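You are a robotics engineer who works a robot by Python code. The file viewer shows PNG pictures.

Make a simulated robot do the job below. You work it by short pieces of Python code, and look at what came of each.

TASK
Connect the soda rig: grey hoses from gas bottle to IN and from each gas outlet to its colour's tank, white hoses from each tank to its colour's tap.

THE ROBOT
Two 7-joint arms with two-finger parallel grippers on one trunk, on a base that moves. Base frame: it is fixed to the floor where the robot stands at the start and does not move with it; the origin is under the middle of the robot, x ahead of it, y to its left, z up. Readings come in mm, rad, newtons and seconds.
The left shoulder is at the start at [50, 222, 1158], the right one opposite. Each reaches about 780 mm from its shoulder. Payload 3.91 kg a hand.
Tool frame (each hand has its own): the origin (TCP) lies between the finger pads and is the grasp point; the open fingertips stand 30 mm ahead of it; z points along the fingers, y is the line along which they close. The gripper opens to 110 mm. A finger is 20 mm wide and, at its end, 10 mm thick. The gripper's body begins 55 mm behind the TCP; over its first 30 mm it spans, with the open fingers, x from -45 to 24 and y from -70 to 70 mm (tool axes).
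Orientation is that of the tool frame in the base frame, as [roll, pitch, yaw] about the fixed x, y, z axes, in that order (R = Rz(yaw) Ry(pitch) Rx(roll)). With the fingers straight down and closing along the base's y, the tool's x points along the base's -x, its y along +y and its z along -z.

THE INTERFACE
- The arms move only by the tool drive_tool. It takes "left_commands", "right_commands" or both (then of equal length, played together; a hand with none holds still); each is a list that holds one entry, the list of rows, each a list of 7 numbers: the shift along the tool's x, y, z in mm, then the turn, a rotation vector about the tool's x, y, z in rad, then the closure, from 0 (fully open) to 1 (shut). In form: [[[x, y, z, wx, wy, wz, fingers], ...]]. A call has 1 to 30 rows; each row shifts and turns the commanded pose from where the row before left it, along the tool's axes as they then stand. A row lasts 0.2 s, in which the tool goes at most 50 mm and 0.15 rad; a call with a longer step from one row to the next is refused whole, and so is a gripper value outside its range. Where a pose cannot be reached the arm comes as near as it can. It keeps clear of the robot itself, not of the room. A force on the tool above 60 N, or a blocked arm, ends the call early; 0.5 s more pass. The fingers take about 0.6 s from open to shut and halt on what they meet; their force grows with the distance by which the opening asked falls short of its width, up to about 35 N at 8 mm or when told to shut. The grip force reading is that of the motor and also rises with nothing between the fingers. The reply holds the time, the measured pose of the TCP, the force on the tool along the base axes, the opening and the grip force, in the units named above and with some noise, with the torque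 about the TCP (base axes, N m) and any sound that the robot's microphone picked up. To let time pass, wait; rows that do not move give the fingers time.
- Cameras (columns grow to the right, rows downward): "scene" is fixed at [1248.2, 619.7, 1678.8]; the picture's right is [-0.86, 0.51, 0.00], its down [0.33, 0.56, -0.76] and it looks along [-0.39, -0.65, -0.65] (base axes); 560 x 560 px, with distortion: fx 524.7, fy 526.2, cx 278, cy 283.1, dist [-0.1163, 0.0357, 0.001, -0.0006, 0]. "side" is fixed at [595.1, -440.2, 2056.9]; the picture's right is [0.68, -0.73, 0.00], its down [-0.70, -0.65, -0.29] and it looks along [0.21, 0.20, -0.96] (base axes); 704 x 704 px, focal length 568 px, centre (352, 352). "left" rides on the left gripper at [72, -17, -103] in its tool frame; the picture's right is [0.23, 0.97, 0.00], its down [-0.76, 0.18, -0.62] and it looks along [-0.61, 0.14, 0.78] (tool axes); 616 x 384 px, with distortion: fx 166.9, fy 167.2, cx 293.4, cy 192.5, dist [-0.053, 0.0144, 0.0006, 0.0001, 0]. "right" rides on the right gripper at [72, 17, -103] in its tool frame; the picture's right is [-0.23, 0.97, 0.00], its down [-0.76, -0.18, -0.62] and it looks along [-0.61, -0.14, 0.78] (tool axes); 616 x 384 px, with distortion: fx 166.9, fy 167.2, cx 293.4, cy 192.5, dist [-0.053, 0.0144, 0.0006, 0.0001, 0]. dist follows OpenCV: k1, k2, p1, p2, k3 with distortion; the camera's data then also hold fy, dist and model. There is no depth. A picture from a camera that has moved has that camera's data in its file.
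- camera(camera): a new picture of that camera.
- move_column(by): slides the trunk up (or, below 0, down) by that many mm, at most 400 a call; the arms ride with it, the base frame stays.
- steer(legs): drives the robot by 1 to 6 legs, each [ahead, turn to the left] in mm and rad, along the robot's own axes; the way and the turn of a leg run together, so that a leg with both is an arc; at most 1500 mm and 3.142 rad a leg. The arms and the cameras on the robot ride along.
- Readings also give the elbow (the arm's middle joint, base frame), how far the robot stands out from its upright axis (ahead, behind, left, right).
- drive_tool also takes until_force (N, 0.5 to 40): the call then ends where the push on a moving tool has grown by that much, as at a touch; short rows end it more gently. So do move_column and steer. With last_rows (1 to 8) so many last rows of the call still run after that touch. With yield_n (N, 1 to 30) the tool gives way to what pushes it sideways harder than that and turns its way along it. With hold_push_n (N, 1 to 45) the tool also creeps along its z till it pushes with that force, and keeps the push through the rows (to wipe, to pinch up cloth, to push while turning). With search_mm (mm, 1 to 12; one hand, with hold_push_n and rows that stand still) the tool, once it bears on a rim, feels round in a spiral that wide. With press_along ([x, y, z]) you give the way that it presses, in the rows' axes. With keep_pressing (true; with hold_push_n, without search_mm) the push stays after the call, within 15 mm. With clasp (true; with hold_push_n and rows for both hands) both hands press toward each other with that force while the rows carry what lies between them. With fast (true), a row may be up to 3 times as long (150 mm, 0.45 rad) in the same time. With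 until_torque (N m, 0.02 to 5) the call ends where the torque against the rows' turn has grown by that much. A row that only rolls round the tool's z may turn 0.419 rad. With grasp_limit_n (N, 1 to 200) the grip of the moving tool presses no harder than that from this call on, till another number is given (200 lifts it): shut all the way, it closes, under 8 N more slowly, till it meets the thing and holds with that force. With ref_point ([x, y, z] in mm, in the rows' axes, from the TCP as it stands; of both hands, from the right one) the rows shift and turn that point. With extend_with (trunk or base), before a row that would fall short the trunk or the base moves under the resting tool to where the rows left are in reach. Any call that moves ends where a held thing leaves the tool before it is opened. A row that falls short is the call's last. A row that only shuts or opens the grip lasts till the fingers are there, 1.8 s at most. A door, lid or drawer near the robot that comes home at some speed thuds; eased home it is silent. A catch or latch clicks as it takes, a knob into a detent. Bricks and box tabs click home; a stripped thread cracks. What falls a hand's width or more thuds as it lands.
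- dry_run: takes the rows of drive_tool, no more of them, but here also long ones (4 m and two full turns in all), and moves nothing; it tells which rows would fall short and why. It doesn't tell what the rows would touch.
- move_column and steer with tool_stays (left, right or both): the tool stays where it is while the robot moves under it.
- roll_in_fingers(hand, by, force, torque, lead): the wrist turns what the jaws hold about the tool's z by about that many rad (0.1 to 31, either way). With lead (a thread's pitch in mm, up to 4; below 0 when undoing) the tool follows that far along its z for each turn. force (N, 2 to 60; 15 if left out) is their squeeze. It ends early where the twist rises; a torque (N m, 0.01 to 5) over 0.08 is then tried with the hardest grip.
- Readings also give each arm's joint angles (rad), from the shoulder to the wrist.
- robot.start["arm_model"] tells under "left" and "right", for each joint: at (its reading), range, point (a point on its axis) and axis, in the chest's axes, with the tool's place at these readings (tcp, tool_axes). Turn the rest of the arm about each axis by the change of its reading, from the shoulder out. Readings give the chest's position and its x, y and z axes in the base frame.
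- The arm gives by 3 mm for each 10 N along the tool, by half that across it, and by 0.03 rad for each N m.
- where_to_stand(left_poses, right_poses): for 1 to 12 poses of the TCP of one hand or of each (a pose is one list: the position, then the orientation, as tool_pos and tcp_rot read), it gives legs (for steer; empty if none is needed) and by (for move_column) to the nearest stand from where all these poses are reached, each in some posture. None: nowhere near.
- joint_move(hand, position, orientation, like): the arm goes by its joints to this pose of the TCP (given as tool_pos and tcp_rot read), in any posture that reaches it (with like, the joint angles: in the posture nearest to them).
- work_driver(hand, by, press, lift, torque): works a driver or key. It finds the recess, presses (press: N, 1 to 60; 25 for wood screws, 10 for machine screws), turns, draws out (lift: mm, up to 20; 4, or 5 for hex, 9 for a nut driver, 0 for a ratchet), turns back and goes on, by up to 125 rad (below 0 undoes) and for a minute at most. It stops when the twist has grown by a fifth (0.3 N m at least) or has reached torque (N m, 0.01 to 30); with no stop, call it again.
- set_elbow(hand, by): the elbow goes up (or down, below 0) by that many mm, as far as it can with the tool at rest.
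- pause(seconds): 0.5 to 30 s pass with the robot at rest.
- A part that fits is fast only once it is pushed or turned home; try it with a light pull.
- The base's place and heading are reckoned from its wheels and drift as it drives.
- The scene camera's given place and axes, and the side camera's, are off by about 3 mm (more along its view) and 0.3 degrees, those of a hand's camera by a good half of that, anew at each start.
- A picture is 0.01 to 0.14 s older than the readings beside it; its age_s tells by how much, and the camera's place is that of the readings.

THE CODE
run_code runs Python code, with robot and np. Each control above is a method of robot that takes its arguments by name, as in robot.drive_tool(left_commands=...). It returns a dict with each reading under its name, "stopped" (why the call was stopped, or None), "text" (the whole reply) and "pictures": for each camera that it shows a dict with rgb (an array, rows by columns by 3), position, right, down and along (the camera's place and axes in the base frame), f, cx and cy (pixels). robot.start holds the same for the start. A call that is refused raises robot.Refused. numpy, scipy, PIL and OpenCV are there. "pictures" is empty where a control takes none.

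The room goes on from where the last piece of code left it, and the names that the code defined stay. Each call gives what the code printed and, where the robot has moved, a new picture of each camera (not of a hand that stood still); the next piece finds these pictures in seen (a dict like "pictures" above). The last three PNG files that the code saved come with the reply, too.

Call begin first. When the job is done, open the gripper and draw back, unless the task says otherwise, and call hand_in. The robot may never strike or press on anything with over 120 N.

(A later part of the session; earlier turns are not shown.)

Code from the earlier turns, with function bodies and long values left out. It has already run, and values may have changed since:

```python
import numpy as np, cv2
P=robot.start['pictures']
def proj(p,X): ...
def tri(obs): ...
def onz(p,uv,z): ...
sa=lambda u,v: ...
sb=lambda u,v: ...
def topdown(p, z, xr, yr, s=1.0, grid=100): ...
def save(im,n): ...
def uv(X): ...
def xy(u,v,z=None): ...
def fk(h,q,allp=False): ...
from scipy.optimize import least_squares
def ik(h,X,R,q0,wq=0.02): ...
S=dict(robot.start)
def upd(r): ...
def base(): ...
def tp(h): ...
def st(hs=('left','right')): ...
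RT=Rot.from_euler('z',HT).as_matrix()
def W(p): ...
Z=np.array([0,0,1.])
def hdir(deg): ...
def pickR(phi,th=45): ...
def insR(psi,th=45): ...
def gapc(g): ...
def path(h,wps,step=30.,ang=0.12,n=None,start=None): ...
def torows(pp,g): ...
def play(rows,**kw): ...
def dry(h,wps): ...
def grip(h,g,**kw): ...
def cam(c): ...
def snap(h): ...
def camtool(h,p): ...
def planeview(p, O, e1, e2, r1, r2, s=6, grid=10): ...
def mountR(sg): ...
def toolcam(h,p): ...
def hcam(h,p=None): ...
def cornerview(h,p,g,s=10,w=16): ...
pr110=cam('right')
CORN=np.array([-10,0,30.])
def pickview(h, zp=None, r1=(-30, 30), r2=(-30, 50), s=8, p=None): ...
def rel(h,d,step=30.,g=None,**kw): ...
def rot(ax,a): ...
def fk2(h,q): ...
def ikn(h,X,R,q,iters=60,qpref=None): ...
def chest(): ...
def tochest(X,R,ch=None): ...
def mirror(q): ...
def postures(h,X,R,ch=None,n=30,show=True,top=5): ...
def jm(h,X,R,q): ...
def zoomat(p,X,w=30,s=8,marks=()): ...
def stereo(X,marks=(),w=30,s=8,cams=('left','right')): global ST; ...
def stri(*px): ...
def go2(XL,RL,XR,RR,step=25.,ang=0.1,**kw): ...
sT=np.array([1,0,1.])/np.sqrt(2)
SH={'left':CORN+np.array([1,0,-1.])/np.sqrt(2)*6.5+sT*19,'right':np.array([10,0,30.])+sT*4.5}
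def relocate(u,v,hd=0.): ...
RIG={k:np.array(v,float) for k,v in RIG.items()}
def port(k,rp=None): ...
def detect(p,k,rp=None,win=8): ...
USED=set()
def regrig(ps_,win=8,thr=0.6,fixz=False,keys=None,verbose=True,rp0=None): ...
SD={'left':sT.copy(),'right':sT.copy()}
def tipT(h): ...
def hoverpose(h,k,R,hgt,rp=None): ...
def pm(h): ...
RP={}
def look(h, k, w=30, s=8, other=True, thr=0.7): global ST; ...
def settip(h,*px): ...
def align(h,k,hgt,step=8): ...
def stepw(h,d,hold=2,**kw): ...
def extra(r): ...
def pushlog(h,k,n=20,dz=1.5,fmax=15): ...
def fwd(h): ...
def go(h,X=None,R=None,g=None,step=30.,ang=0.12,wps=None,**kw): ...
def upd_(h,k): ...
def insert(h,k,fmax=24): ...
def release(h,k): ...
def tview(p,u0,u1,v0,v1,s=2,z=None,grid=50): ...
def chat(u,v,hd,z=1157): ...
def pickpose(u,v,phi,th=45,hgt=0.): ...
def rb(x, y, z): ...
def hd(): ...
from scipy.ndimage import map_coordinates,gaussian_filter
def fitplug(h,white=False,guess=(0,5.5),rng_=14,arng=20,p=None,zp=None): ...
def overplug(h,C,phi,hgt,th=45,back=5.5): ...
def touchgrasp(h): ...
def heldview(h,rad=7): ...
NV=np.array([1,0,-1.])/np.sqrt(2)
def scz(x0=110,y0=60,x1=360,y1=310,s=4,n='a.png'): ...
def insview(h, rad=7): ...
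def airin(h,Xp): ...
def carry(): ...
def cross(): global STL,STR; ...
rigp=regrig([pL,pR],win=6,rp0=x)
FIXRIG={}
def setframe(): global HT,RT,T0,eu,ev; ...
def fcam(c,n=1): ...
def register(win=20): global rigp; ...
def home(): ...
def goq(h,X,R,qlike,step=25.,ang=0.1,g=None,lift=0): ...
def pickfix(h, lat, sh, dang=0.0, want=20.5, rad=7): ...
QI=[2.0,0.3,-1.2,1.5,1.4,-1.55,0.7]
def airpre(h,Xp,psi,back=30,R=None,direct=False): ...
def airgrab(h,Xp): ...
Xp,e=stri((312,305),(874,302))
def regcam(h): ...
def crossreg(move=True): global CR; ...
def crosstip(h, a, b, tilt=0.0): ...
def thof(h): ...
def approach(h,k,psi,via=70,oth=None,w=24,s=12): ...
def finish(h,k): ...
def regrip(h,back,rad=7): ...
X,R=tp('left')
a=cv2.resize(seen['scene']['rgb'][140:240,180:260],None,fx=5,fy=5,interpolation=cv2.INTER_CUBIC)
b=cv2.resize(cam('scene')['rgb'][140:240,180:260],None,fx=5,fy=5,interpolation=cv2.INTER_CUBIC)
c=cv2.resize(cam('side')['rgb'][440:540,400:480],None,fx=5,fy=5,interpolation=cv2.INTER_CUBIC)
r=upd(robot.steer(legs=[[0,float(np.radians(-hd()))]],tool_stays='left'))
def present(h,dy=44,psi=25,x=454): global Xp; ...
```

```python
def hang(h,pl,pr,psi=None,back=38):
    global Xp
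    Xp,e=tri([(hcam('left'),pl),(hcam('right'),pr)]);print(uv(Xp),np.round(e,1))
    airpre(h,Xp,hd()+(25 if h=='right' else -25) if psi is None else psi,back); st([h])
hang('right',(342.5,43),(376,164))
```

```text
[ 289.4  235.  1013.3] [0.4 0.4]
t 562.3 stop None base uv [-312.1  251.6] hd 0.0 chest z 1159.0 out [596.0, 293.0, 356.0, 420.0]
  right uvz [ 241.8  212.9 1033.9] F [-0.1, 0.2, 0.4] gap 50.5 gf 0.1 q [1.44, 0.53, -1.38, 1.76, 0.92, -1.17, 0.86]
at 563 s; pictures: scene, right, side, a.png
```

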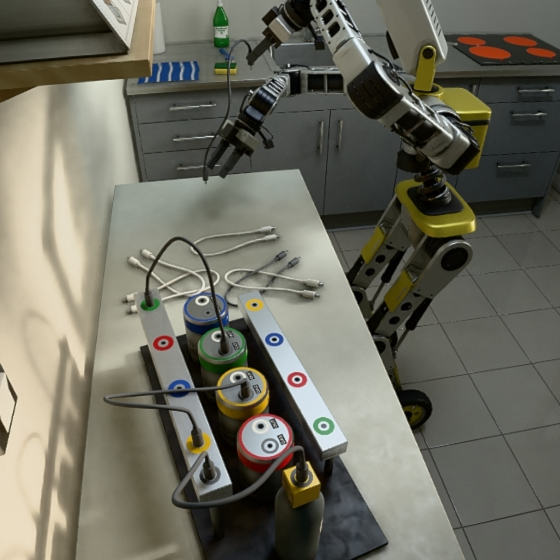

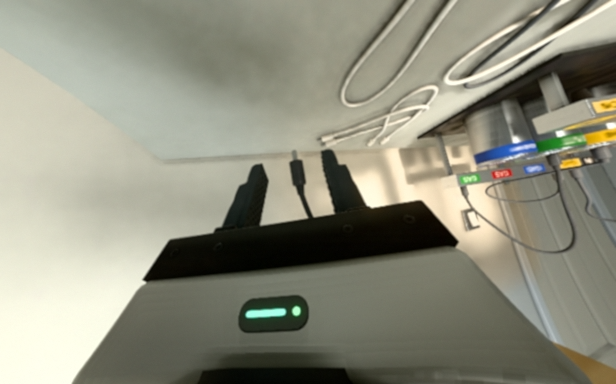

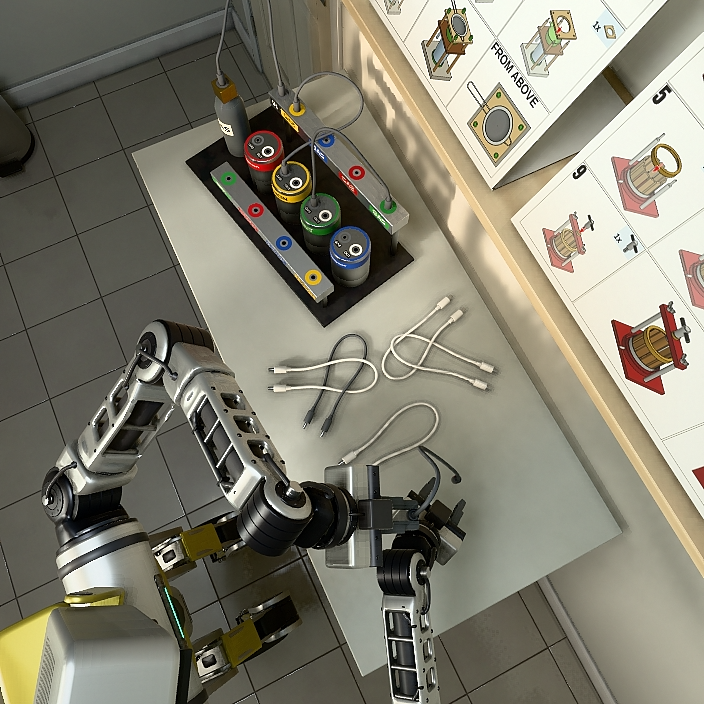

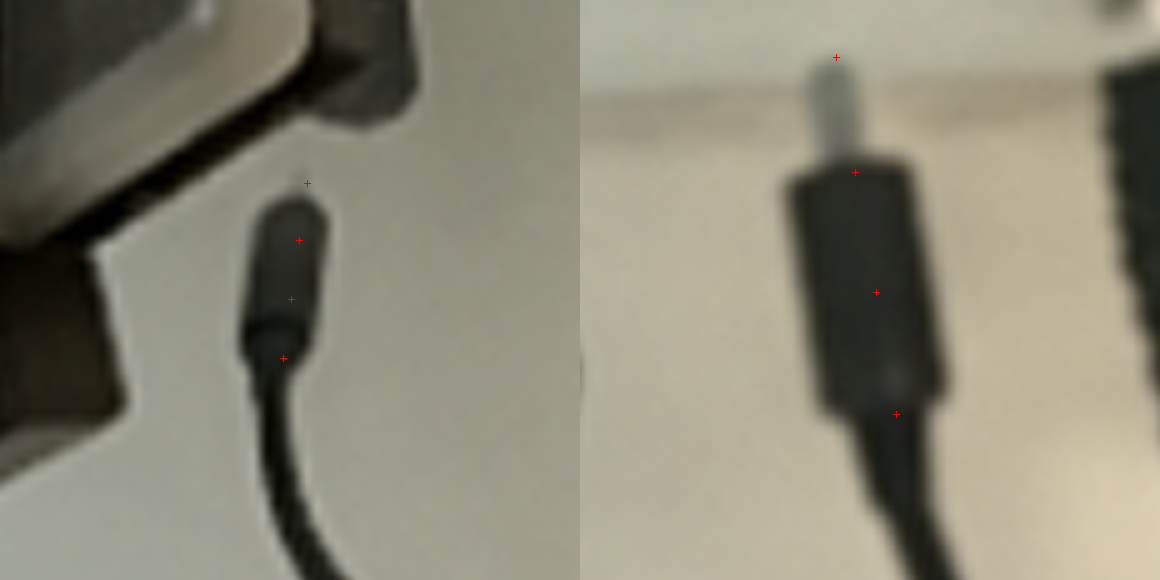

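```python
Xp,e=stri((284,287),(865,289));print(uv(Xp),e)
airgrab('right',Xp)
go2(rb(520,110,1300),insR(hd()-20),rb(540,-110,1150),insR(hd()+25),step=20); carry()
def torig(X): return rot([0,0,1],-rigp[3])@(X-rigp[:3])
def curve3(pa,ca,pb,cb,n=12):
    from scipy.interpolate import splprep,splev
    def sp(c,m): c=np.array(c,float);t,u=splprep(c.T,s=0,k=min(3,len(c)-1));return np.array(splev(np.linspace(0,1,m),t)).T
    A=sp(ca,n);B=sp(cb,200);out=[]
    for i,a in enumerate(A):
        c=[(tri([(pa,a),(pb,b)]),abs(j/199-i/(n-1))) for j,b in enumerate(B)]
        (X,e),_=min(c,key=lambda t:t[0][1][0]+12*t[1]); out.append(X); print('  ab z',torig(X)+[0,0,rigp[2]],'e %.1f'%e[0])
    return out
ps=fcam('scene');pd=fcam('side')
arch5=curve3(pd,[(315,198),(314,170),(313,145),(318,131),(330,128),(350,145),(372,170),(388,192)],ps,[(224,338),(217,300),(207,262),(195,244),(180,237),(165,245),(152,268),(148,292)])
print('hose2');h2=curve3(pd,[(284,163),(300,150),(327,137),(350,124),(362,105),(352,82),(330,72),(308,78),(297,97)],ps,[(244,381),(222,388),(190,391),(140,394),(107,398),(115,405),(150,405),(183,409),(195,428)])
for b in [(-305,1100,0),(-305,1120,5)]:
    print(b); R=insR(-33); postures('right',hoverpose('right','gR',R,0),R,ch=chat(*b),top=2)
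    postures('left',W([330,1110,1210]),insR(-10),ch=chat(*b),top=2)
    R=insR(10); postures('left',hoverpose('left','Rg',R,0),R,ch=chat(*b),top=2)
```

```text
[ 287.3  233.4 1013.2] [np.float64(0.30697649855087955), np.float64(0.30697649855064657)]
gap 13.4
  ab z [  -1.1  -39.1 1049.4] e 0.1
  ab z [   1.6  -41.7 1104.1] e 0.1
  ab z [   4.3  -38.2 1145. ] e 0.0
  ab z [   8.5  -33.4 1180.7] e 0.1
  ab z [  15.9  -32.5 1217.5] e 0.1
  ab z [  31.   -47.1 1243.5] e 0.2
  ab z [  45.5  -67.  1239.6] e 0.3
  ab z [  51.6  -87.4 1223.2] e 0.1
  ab z [  59.1 -106.2 1203.6] e 0.0
  ab z [  70.2 -121.7 1178.9] e 0.1
  ab z [  88.6 -129.  1135.1] e 0.3
  ab z [  98.7 -141.5 1095.1] e 3.1
hose2
  ab z [   0.3   67.3 1047.8] e 0.2
  ab z [  37.7   69.6 1051.3] e 0.4
  ab z [  73.4   63.1 1055.5] e 0.3
  ab z [ 109.1   54.7 1057.3] e 0.1
  ab z [ 144.3   46.9 1062.3] e 0.3
  ab z [ 178.    44.3 1077.3] e 0.3
  ab z [ 198.2   58.  1097.3] e 0.8
  ab z [ 195.7   82.2 1122.7] e 0.0
  ab z [ 181.4  112.7 1132.5] e 0.2
  ab z [ 149.8  129.7 1141.2] e 0.3
  ab z [ 116.8  138.  1135.4] e 0.0
  ab z [  97.7  143.1 1100. ] e 0.1
(-305, 1100, 0)
  marg 0.45 [1.39, 0.16, -0.7, 0.87, 0.18, -1.55, 0.86] elbow [  38.7  841.8 1119.4]
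  marg 0.43 [1.31, 0.03, -0.34, 0.87, -0.16, -1.55, 0.7] elbow [  37.6  876.5 1099.1]
  marg 0.53 [1.8, 0.13, -1.26, 1.06, 1.07, -1.4, 0.74] elbow [  33.5 1341.6 1230.4]
  marg 0.53 [1.79, 0.13, -1.25, 1.06, 1.06, -1.4, 0.74] elbow [  33.8 1341.2 1229.1]
  marg 0.40 [1.81, -0.01, -1.73, 1.4, 1.04, -1.47, 1.63] elbow [  35.1 1300.8 1223.1]
  marg 0.39 [1.84, -0.01, -1.77, 1.4, 1.08, -1.44, 1.65] elbow [  32.5 1298.9 1233.2]
(-305, 1120, 5)
  marg 0.42 [1.41, 0.43, -0.9, 1.05, 0.41, -1.59, 0.96] elbow [  48.   817.  1124.3]
  marg 0.40 [1.37, 0.4, -0.79, 1.05, 0.32, -1.61, 0.92] elbow [  48.9  825.1 1114. ]
  marg 0.33 [1.89, -0.07, -1.4, 0.84, 1.22, -1.27, 0.7] elbow [   7.8 1330.1 1251.8]
  marg 0.33 [1.88, -0.07, -1.38, 0.84, 1.2, -1.28, 0.69] elbow [   8.5 1329.8 1249.9]
  marg 0.22 [1.64, -0.19, -1.51, 1.21, 0.83, -1.56, 1.47] elbow [  19.  1296.4 1176.9]
  marg 0.19 [1.87, -0.21, -1.82, 1.21, 1.16, -1.36, 1.6] elbow [   7.  1289.6 1238.1]
at 574 s; pictures: scene, right, left, side, b.png
```

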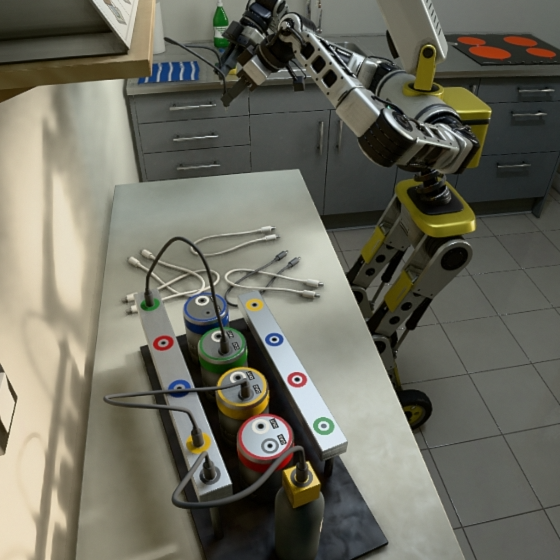

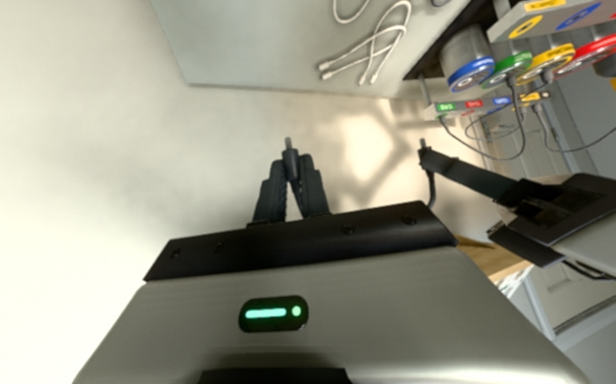

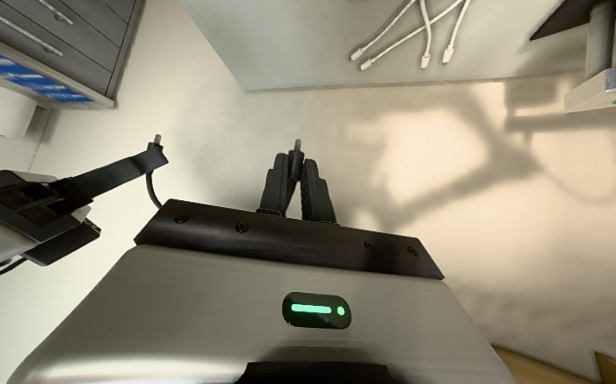

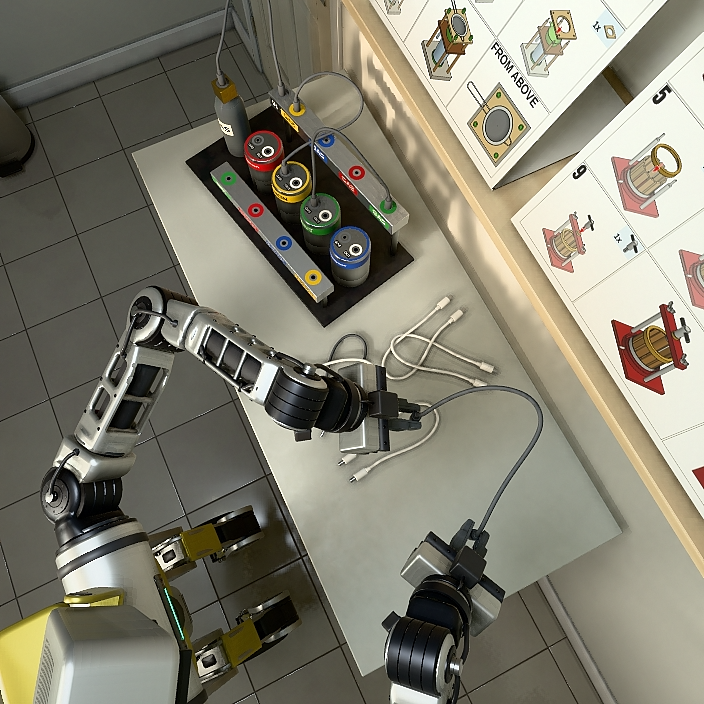

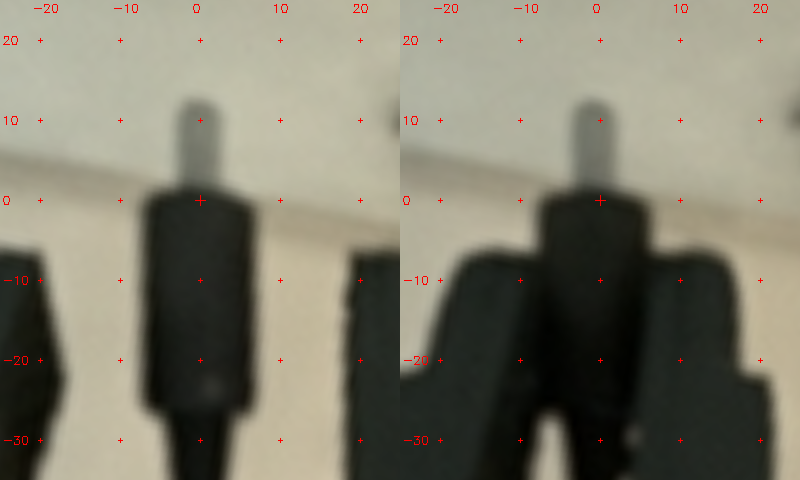

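```python
go2(rb(525,95,1300),insR(hd()-25),rb(525,-95,1300),insR(hd()+25),step=20)
relocate(-312,1090); register(25)
go2(rb(535,40,1275),insR(hd()-38),rb(535,-100,1275),insR(hd()+38),step=20); crossreg(False); st()
```

```text
too few [('Ro', 0.97)]
too few []
Traceback (most recent call last):
  File "code75", line 3, in <module>
    relocate(-312,1090); register(25)
                         ~~~~~~~~^^^^
  File "code50", line 20, in register
    print('rig moved in odometry by',uv(x[:2])-RIGUV,np.degrees(x[3]-rigp[3]).round(1),'z',x[2].round(1)); rigp=x; setframe(); print('base',uv(base()[:2]),round(hd(),1))
                                        ~^^^^
TypeError: 'NoneType' object is not subscriptable
at 588 s; pictures: scene, right, left, side
```

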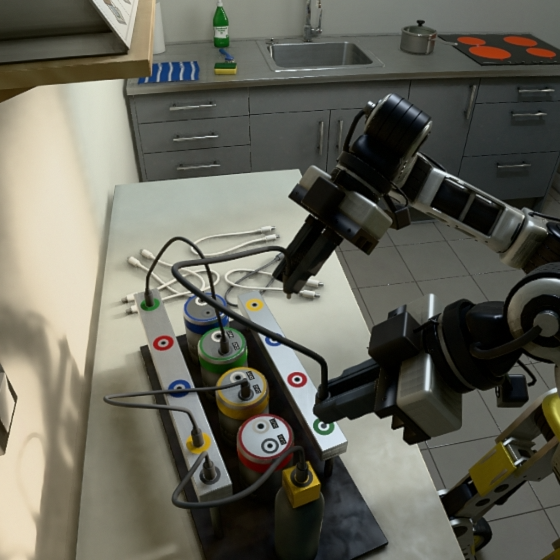

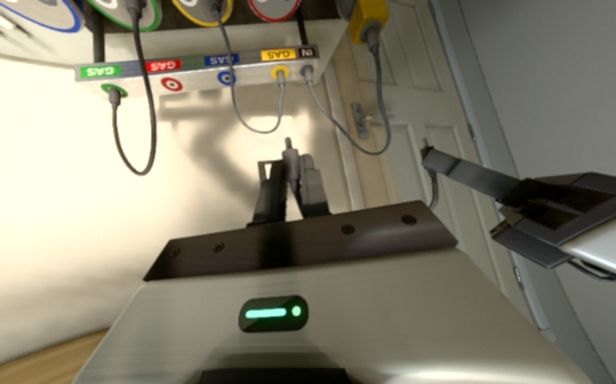

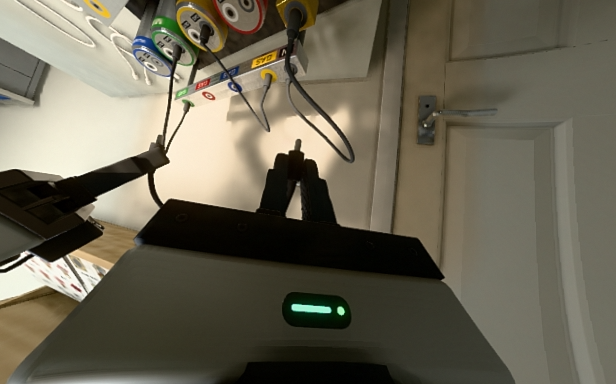

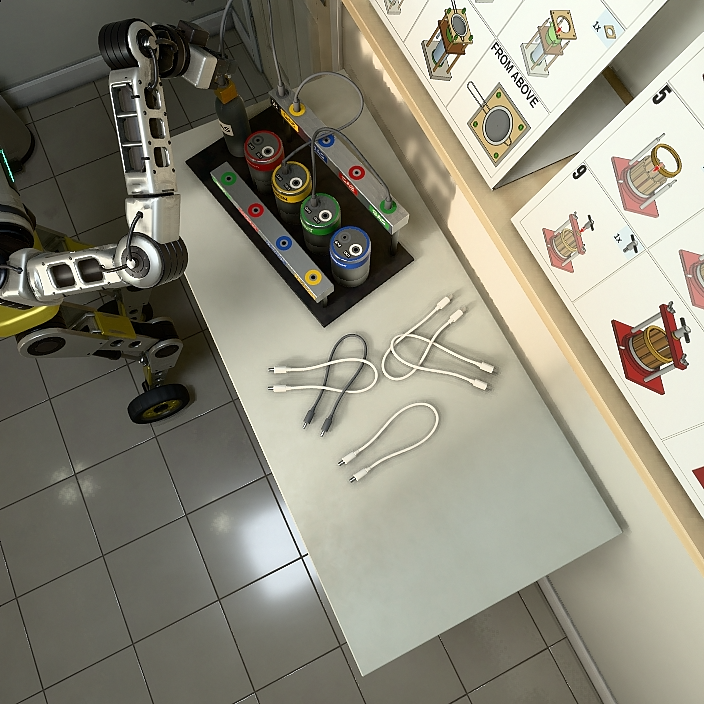

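```python
d=onz(hcam('right'),(172,85),port('gR')[2])-port('gR'); print(RT.T@d); rigp[:2]+=d[:2]
go2(rb(440,70,1250),insR(hd()-38),rb(440,-70,1250),insR(hd()+38),step=20)
register(18); crossreg(False); st()
for h in('left','right'): regrig([hcam(h)],win=6,thr=0.7)
```

```text
[-19.1 -20.4   0. ]
rig moved in odometry by [-22.7 -16.3] -1.5 z 1016.9
base [-303.1 1090.7] 0.6
t 590.3 stop None base uv [-303.1 1090.7] hd 0.01 chest z 1157.7 out [475.0, 293.0, 467.0, 456.0]
  left uvz [ 136.2 1164.3 1251.8] F [-1.1, -0.2, 0.0] gap 13.6 gf 34.9 q [1.98, 0.7, -1.24, 1.9, 1.61, -1.37, 0.65]
  right uvz [ 137.7 1027.3 1250.5] F [0.5, 0.4, -0.2] gap 13.4 gf 35.5 q [1.8, 0.64, -1.03, 1.9, 1.5, -1.52, 0.65]
n 7 rig uvz [ 302.9  885.6 1014.9] yaw 12.59 rms 0.12 [('tG', 0.95), ('tR', 0.94), ('tB', 0.87), ('tY', 0.81), ('Rg', 0.92), ('Ro', 0.96), ('Yo', 0.71)]
n 5 rig uvz [ 303.2  887.3 1016.3] yaw 12.56 rms 0.02 [('gR', 0.76), ('Rg', 0.87), ('Ro', 0.97), ('Yo', 0.96), ('Go', 0.97)]
at 590 s; pictures: scene, right, left, side, a.png
```

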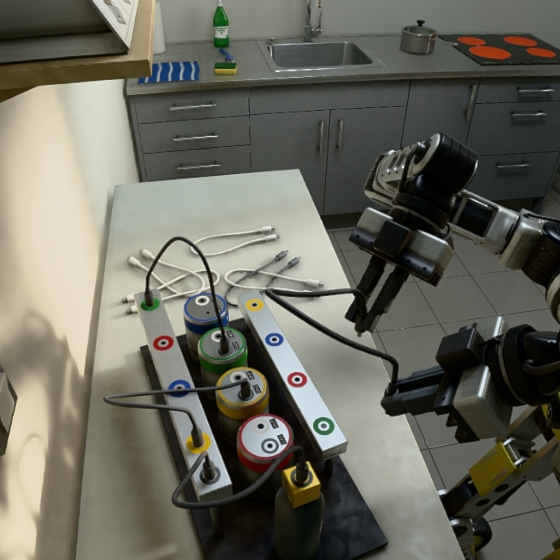

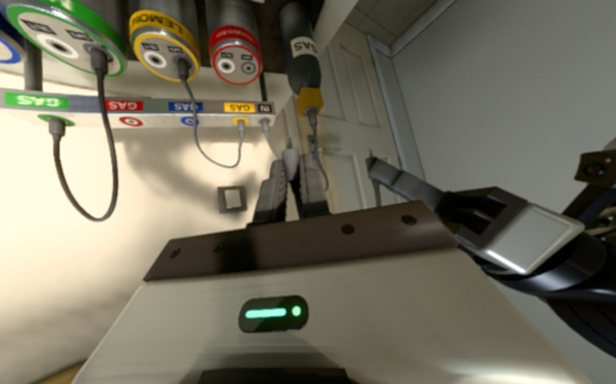

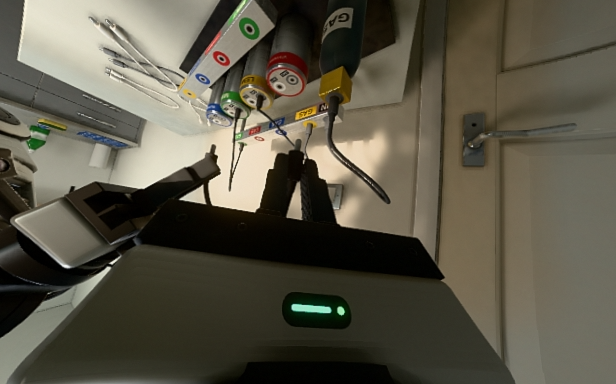

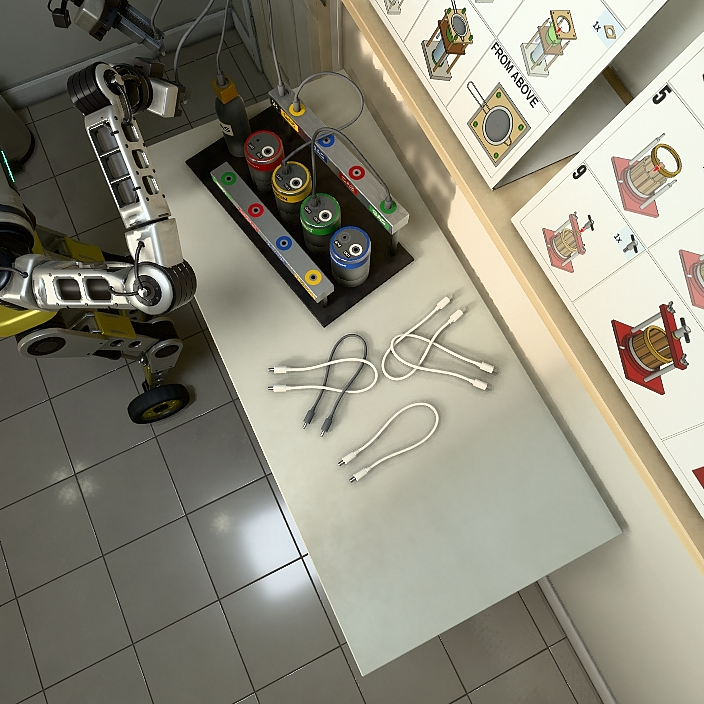

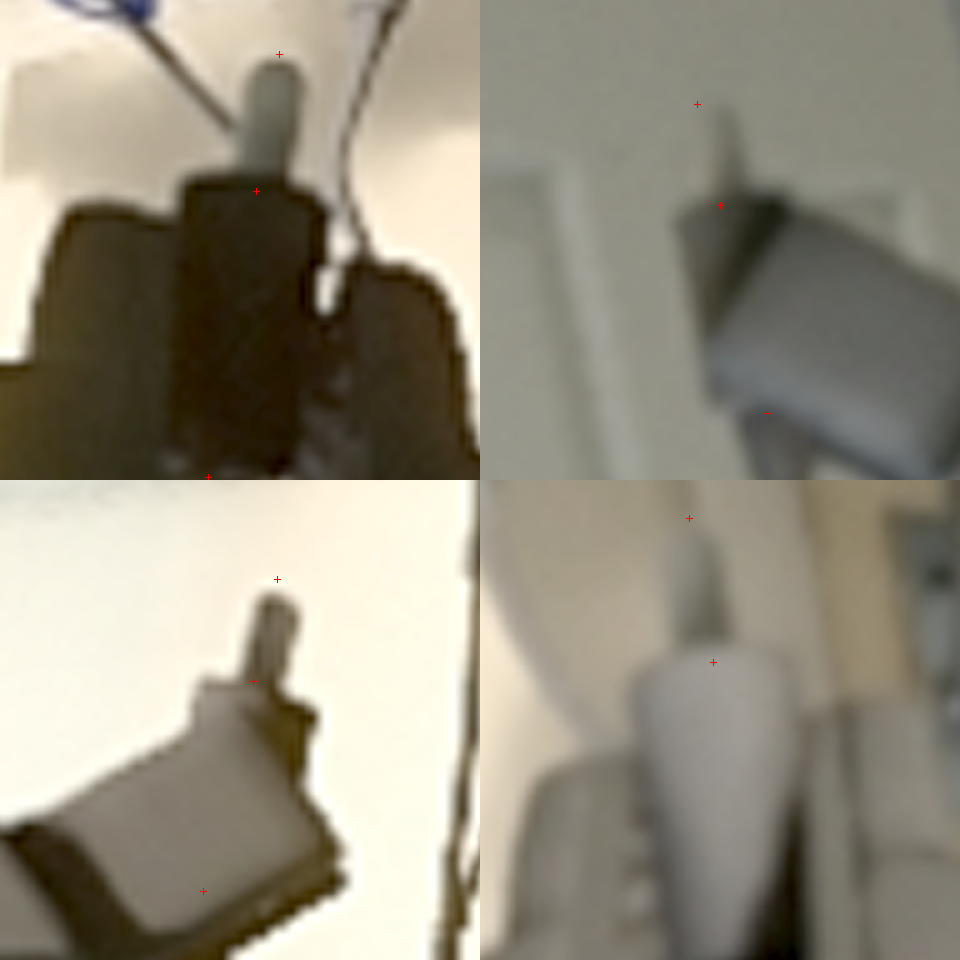

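```python
crosstip('left',(279,61),(716,103),tilt=2); crosstip('right',(281,593),(689,531))
R=insR(-38,thof('right')); X=hoverpose('right','gR',R,12)
go2(W([270,1200,1290]),insR(-10),W([270,960,1270]),insR(-10),step=15,ang=0.08)
go2(W([310,1140,1260]),insR(-10),X+Z*70-hdir(-38)*30,R,step=12,ang=0.06); st()
```

```text
left tip shift: along -1.1 lateral -0.3 depth 2.0 [0.5 0.5]
right tip shift: along -1.2 lateral -0.3 depth -0.6 [0.3 0.3]
t 596.2 stop None base uv [-303.1 1090.7] hd 0.01 chest z 1157.2 out [709.0, 293.0, 340.0, 331.0]
  left uvz [ 310.3 1139.2 1259.6] F [0.4, -0.2, 0.7] gap 13.6 gf 35.2 q [2.0, 0.24, -1.43, 1.11, 1.33, -1.37, 0.72]
  right uvz [ 374.1  887.8 1183.9] F [0.2, 0.5, -0.1] gap 13.4 gf 35.4 q [1.83, 0.21, -1.45, 0.79, 0.88, -1.59, 1.16]
at 596 s; pictures: scene, right, left, side
```

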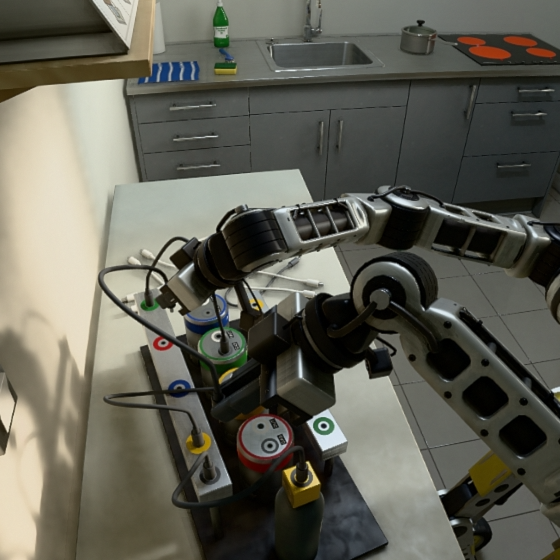

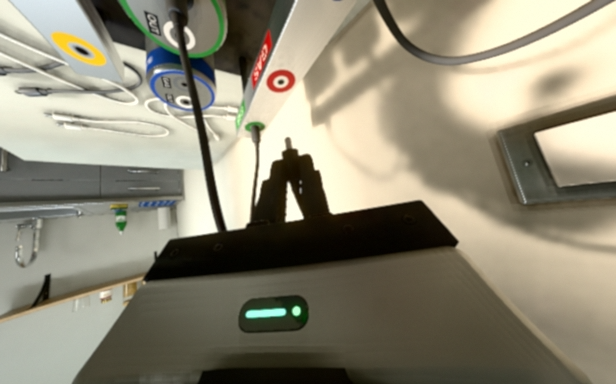

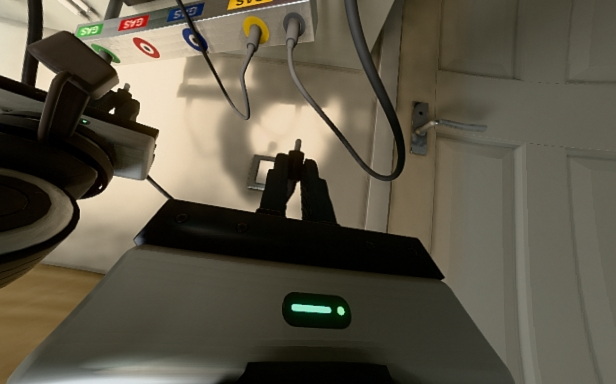

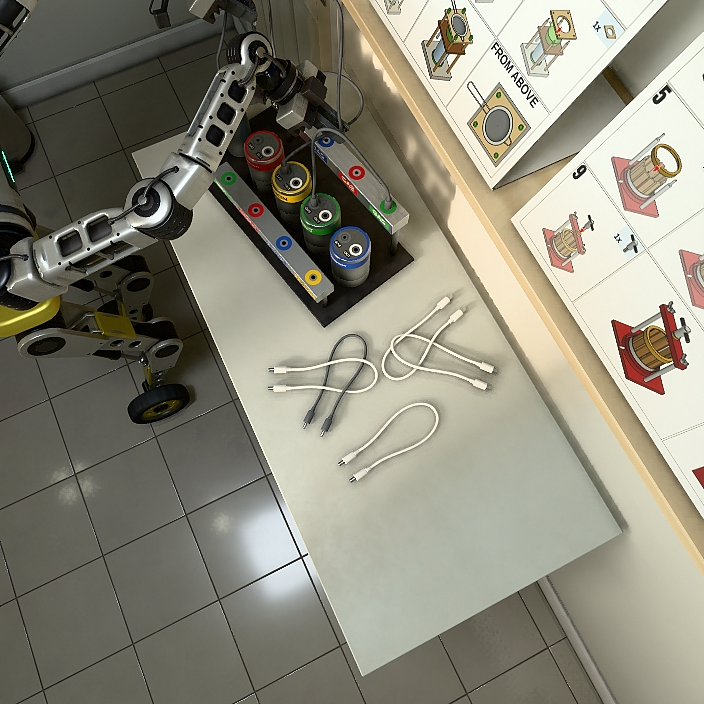

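```python
def regone(p,k):
    # rig pose from all visible ports plus a height prior, then moved so that port k fits its pixel exactly
    obs=[(kk,d[0]) for kk in RIG if kk not in USED for d in [detect(p,kk,rigp,6)] if d and d[1]>(0.55 if kk==k else 0.72)]
    if not obs: return rigp.copy(),[]
    def f(x): return np.r_[np.concatenate([(proj(p,port(kk,x))-q)*(3 if kk==k else 1) for kk,q in obs]),(x[2]-rigp[2])*0.15,(x[3]-rigp[3])*40]
    return least_squares(f,rigp,loss='soft_l1',f_scale=0.4,x_scale=[1,1,1,.01]).x,[o[0] for o in obs]
def look(h,k,w=30,s=8,other=True):
    global ST
    p=hcam(h); x,ks=regone(p,k)
    RP[h]=x; X,R=tp(h); tip=X+R@tipT(h); d=tip-port(k,x); hh=fwd(h)
    print('tip-port fwd %.1f left %.1f up %.1f'%(d@hh,d@np.cross(Z,hh),d[2]),' rig',uv(x[:3]),ks)
    ps_=[p]
    if other:
        o='left' if h=='right' else 'right'; q=hcam(o); y,ks=regone(q,k); print('   other',uv(y[:3]),ks)
        if ks:
            Rd=rot([0,0,1],x[3]-y[3]); q['position']=port(k,x)+Rd@(q['position']-port(k,y))
            for a in('right','down','along'): q[a]=Rd@q[a]
        ps_.append(q)
    ims=[];ST=[]
    for q in ps_:
        im,f=zoomat(q,tip,w,s,pm(h)); im=(255*(im/255.)**0.7).astype(np.uint8)
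        c=proj(q,tip); x0,y0=int(round(c[0]))-w,int(round(c[1]))-w
        for m in (port(k,x),port(k,x)+Z*d[2]):
            a=(proj(q,m)-[x0,y0]+.5)*s-.5; cv2.drawMarker(im,(int(round(a[0])),int(round(a[1]))),(0,255,0),cv2.MARKER_TILTED_CROSS,7,1)
        ims.append(im);ST.append((q,f,2*w*s))
    return np.hstack(ims)
look('right','gR',other=False)
go('left',W([330,1120,1210]),insR(-15),step=12)
go('right',X+Z*20,R,step=10); look('right','gR',other=False); align('right','gR',8)
save(look('right','gR',w=24,s=12),'a.png'); st()
```

```text
tip-port fwd -30.1 left 1.1 up 83.1  rig [ 302.3  886.9 1015.6] ['gR', 'tY']
tip-port fwd 3.6 left -0.2 up 30.7  rig [ 299.9  887.9 1016.9] ['gR']
tip-port fwd -2.2 left 0.6 up 9.8  rig [ 301.5  887.5 1016.9] ['gR']
   other [ 303.1  888.8 1016.9] ['gR']
t 606.4 stop None base uv [-303.1 1090.7] hd 0.01 chest z 1158.6 out [730.0, 293.0, 334.0, 343.0]
  left uvz [ 329.  1120.9 1211.2] F [0.1, -1.0, 0.5] gap 13.6 gf 34.6 q [1.9, 0.22, -1.46, 1.11, 1.31, -1.25, 0.67]
  right uvz [ 394.2  871.2 1111.7] F [-0.5, 0.8, 1.2] gap 13.4 gf 35.2 q [1.69, 0.26, -1.46, 0.81, 0.82, -1.46, 1.21]
at 608 s; pictures: scene, right, left, side, a.png
```

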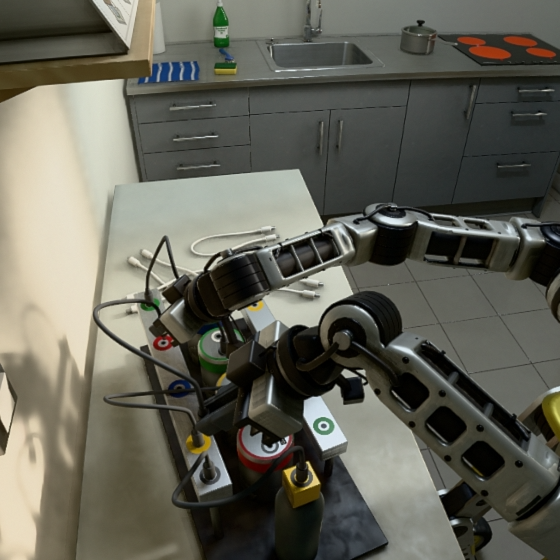

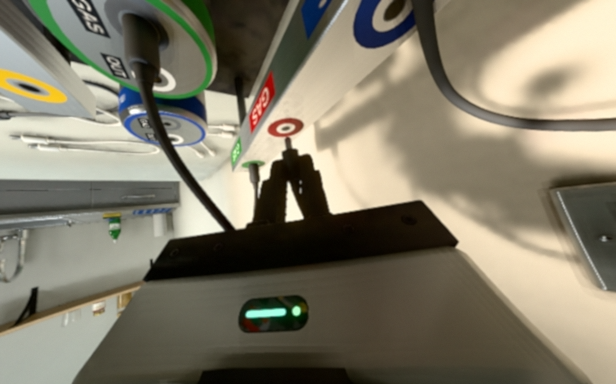

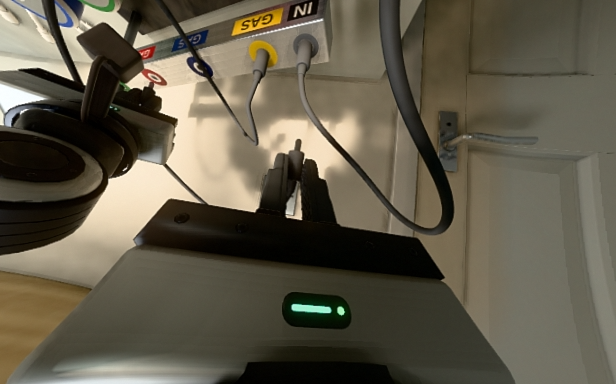

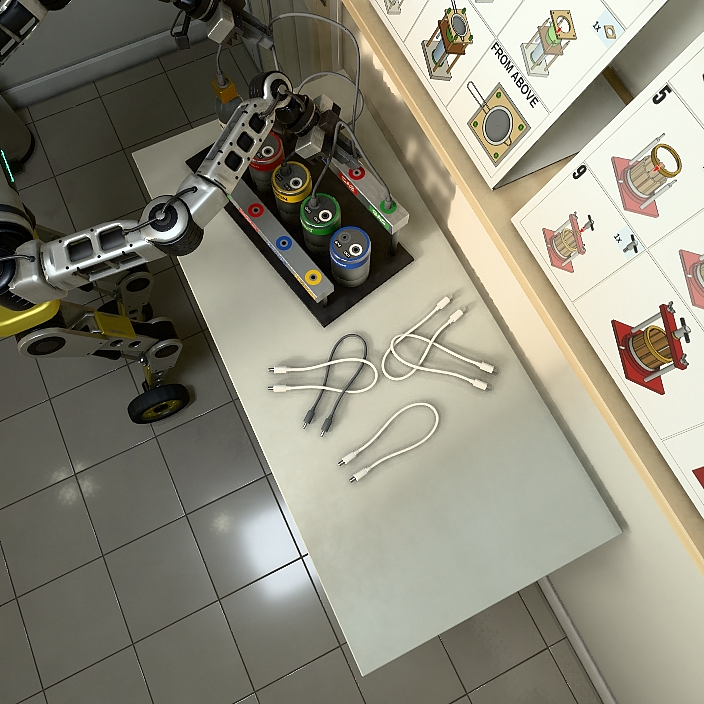

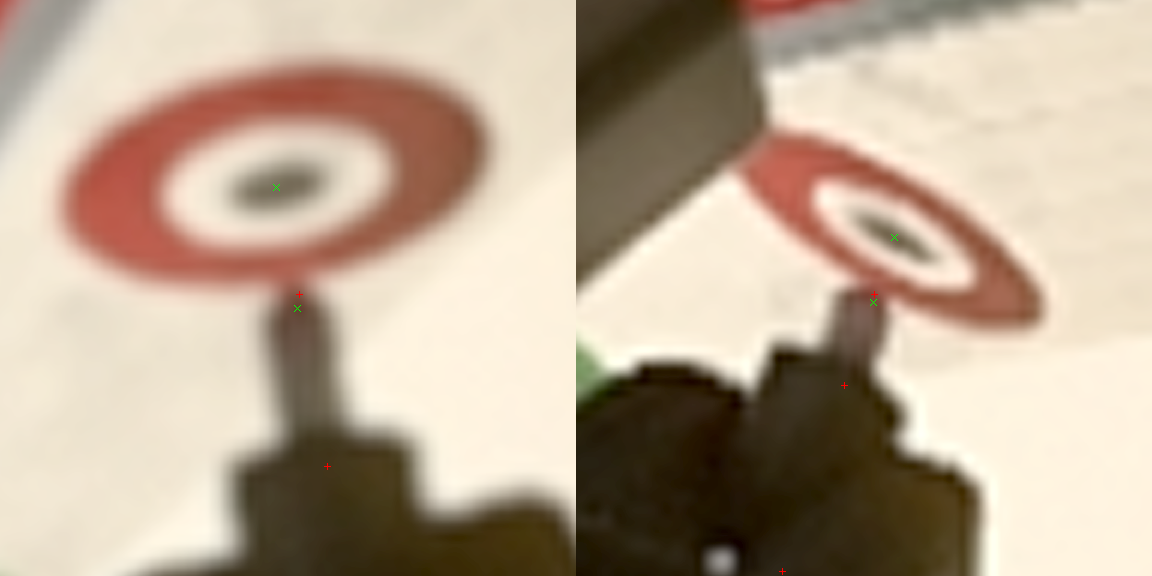

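```python
def ringfit(p,C,r0=(5.5,11),r1=(13,19)):
    s=6; w=24; e1=np.array([0,-1.,0]);e2=np.array([1.,0,0])
    im=planeview(p,C,e1,e2,(-w,w),(-w,w),s,grid=0).astype(float); g=im.mean(2)
    tow=p['position']-C; a0=np.arctan2(tow@e2,tow@e1); out=[]
    for lo,hi in (r0,r1):
        rs=[]
        for side in (np.pi/2,-np.pi/2):
            rr=np.arange(lo,hi,0.05); prof=np.mean([map_coordinates(g,[(w-rr*np.sin(a))*s,(w+rr*np.cos(a))*s],order=1) for a in a0+side+np.linspace(-.35,.35,15)],0)
            t=(prof-prof[:8].mean())/(prof[-8:].mean()-prof[:8].mean()); rs.append(hi-np.clip(t,0,1).mean()*(hi-lo))
        out.append(np.mean(rs))
    return np.array(out)
print('ref',[np.round(ringfit(pr110 if 0 else P['scene'],port(k,FIXRIG['scene'])),2).tolist() for k in('gR','gB','tR','tB')])
p=hcam('right'); C=port('gR',RP['right']); rr=ringfit(p,C); print(np.round(rr,2).tolist(),'dist',np.linalg.norm(p['position']-C))
pd=fcam('side',4); X_,R_=tp('right'); tip=X_+R_@tipT('right')
im,f=zoomat(pd,C,20,14,[C,tip]); ps=fcam('scene',4); im2,f2=zoomat(ps,C,20,14,[C,tip]); save(np.hstack([im,im2]),'a.png')
```

```text
ref [[8.77, 16.55], [8.67, 16.79], [9.01, 16.51], [8.93, 16.65]]
[8.64, 16.36] dist 161.33825564758166
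at 613 s; pictures: a.png
```

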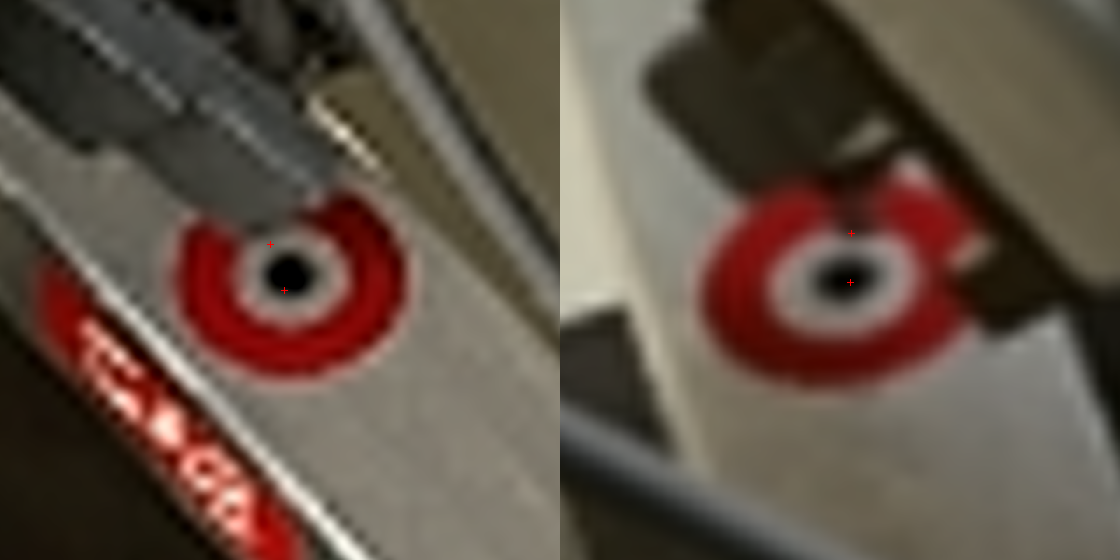

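```python
hh=fwd('right'); RP['right'][:3]+=hh*0.7-Z*0.3
align('right','gR',4,step=3); RP0=RP['right'].copy(); look('right','gR',other=False)
ok=insert('right','gR')
if ok: release('right','gR')
else: save(look('right','gR',w=24,s=12),'a.png')
```

```text
tip-port fwd -0.7 left 0.2 up 3.8  rig [ 301.1  886.4 1016.9] ['gR']
3:1 1:0 0:0 -1:2 -3:4 -3:4 -4:3 -4:5 -9:4 -9:6 -8:7 -9:9 -10:10/4 -10:12 -10:14 -10:15/4 -14:12/5['heard: snap'] -14:15/4
pull -14:9 -14:6 -14:4 -14:1 -14:-1 -14:-3 -14:-4 HOLDS
F [-1.2, -0.4, -0.8]
at 643 s; pictures: scene, right, side
```

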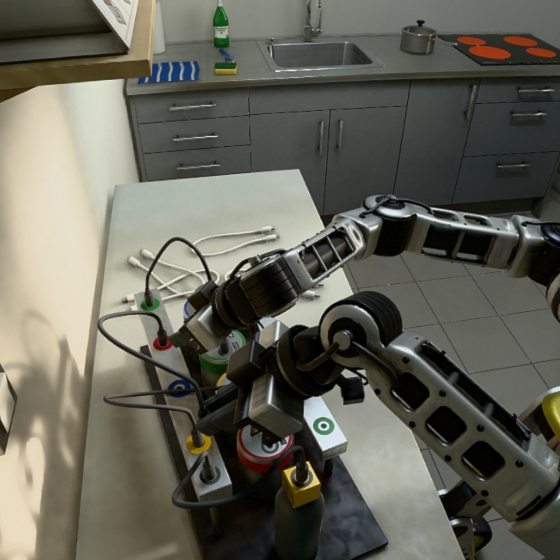

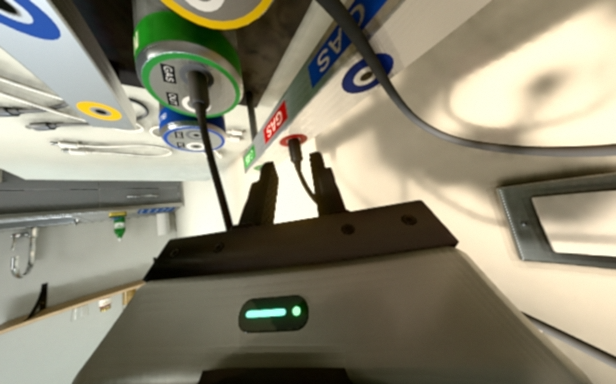

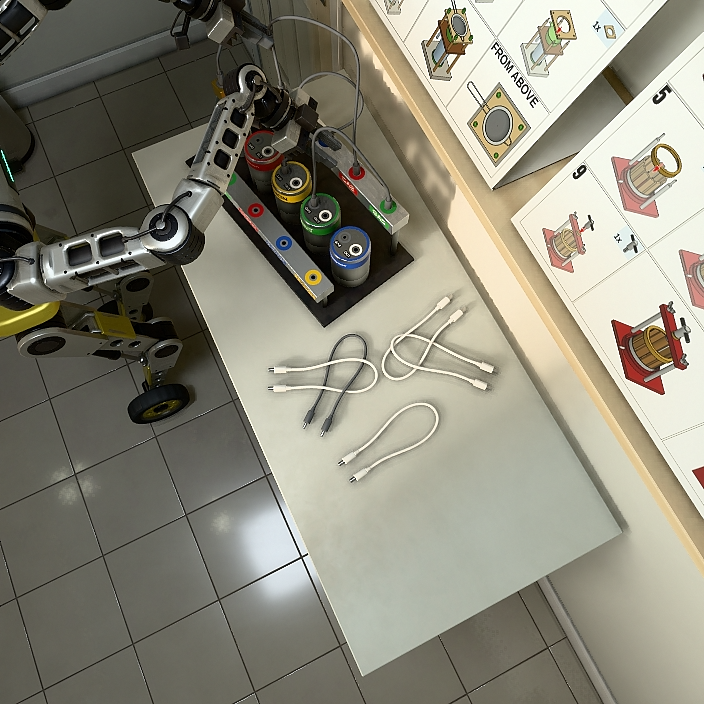

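```python
rel('right',-fwd('right')*40+Z*50,step=12)
go('right',wps=[(W([240,930,1220]),insR(-25)),(W([170,860,1170]),insR(30))],step=15,ang=0.08); print(S['right_ft_force'])
approach('left','Rg',8,via=90,oth=(W([215,880,1110]),insR(52)))
```

```text
[-0.1, 0.3, -0.6]
tip-port fwd -2.8 left 0.0 up 30.3  rig [ 304.3  887.6 1015.9] ['Rg', 'Ro', 'Yo']
tip-port fwd 0.2 left 0.2 up 7.3  rig [ 303.8  888.1 1015.3] ['Rg', 'Ro', 'Yo']
   other [ 302.3  886.7 1016.5] ['tG', 'tR', 'Ro', 'Yo', 'Go']
t 658.1 stop None base uv [-303.1 1090.7] hd 0.01 chest z 1161.3 out [580.0, 293.0, 293.0, 544.0]
  left uvz [ 245.4 1049.  1068.2] F [0.1, -0.7, -0.2] gap 13.6 gf 35.1 q [1.78, 0.04, -1.7, 1.45, 0.97, -1.47, 1.6]
  right uvz [ 214.1  882.1 1109. ] F [-0.2, 0.4, 0.0] gap 30.2 gf 0.1 q [1.52, 1.09, -1.24, 1.76, 1.78, -1.09, -0.24]
at 659 s; pictures: scene, right, left, side, a.png
```

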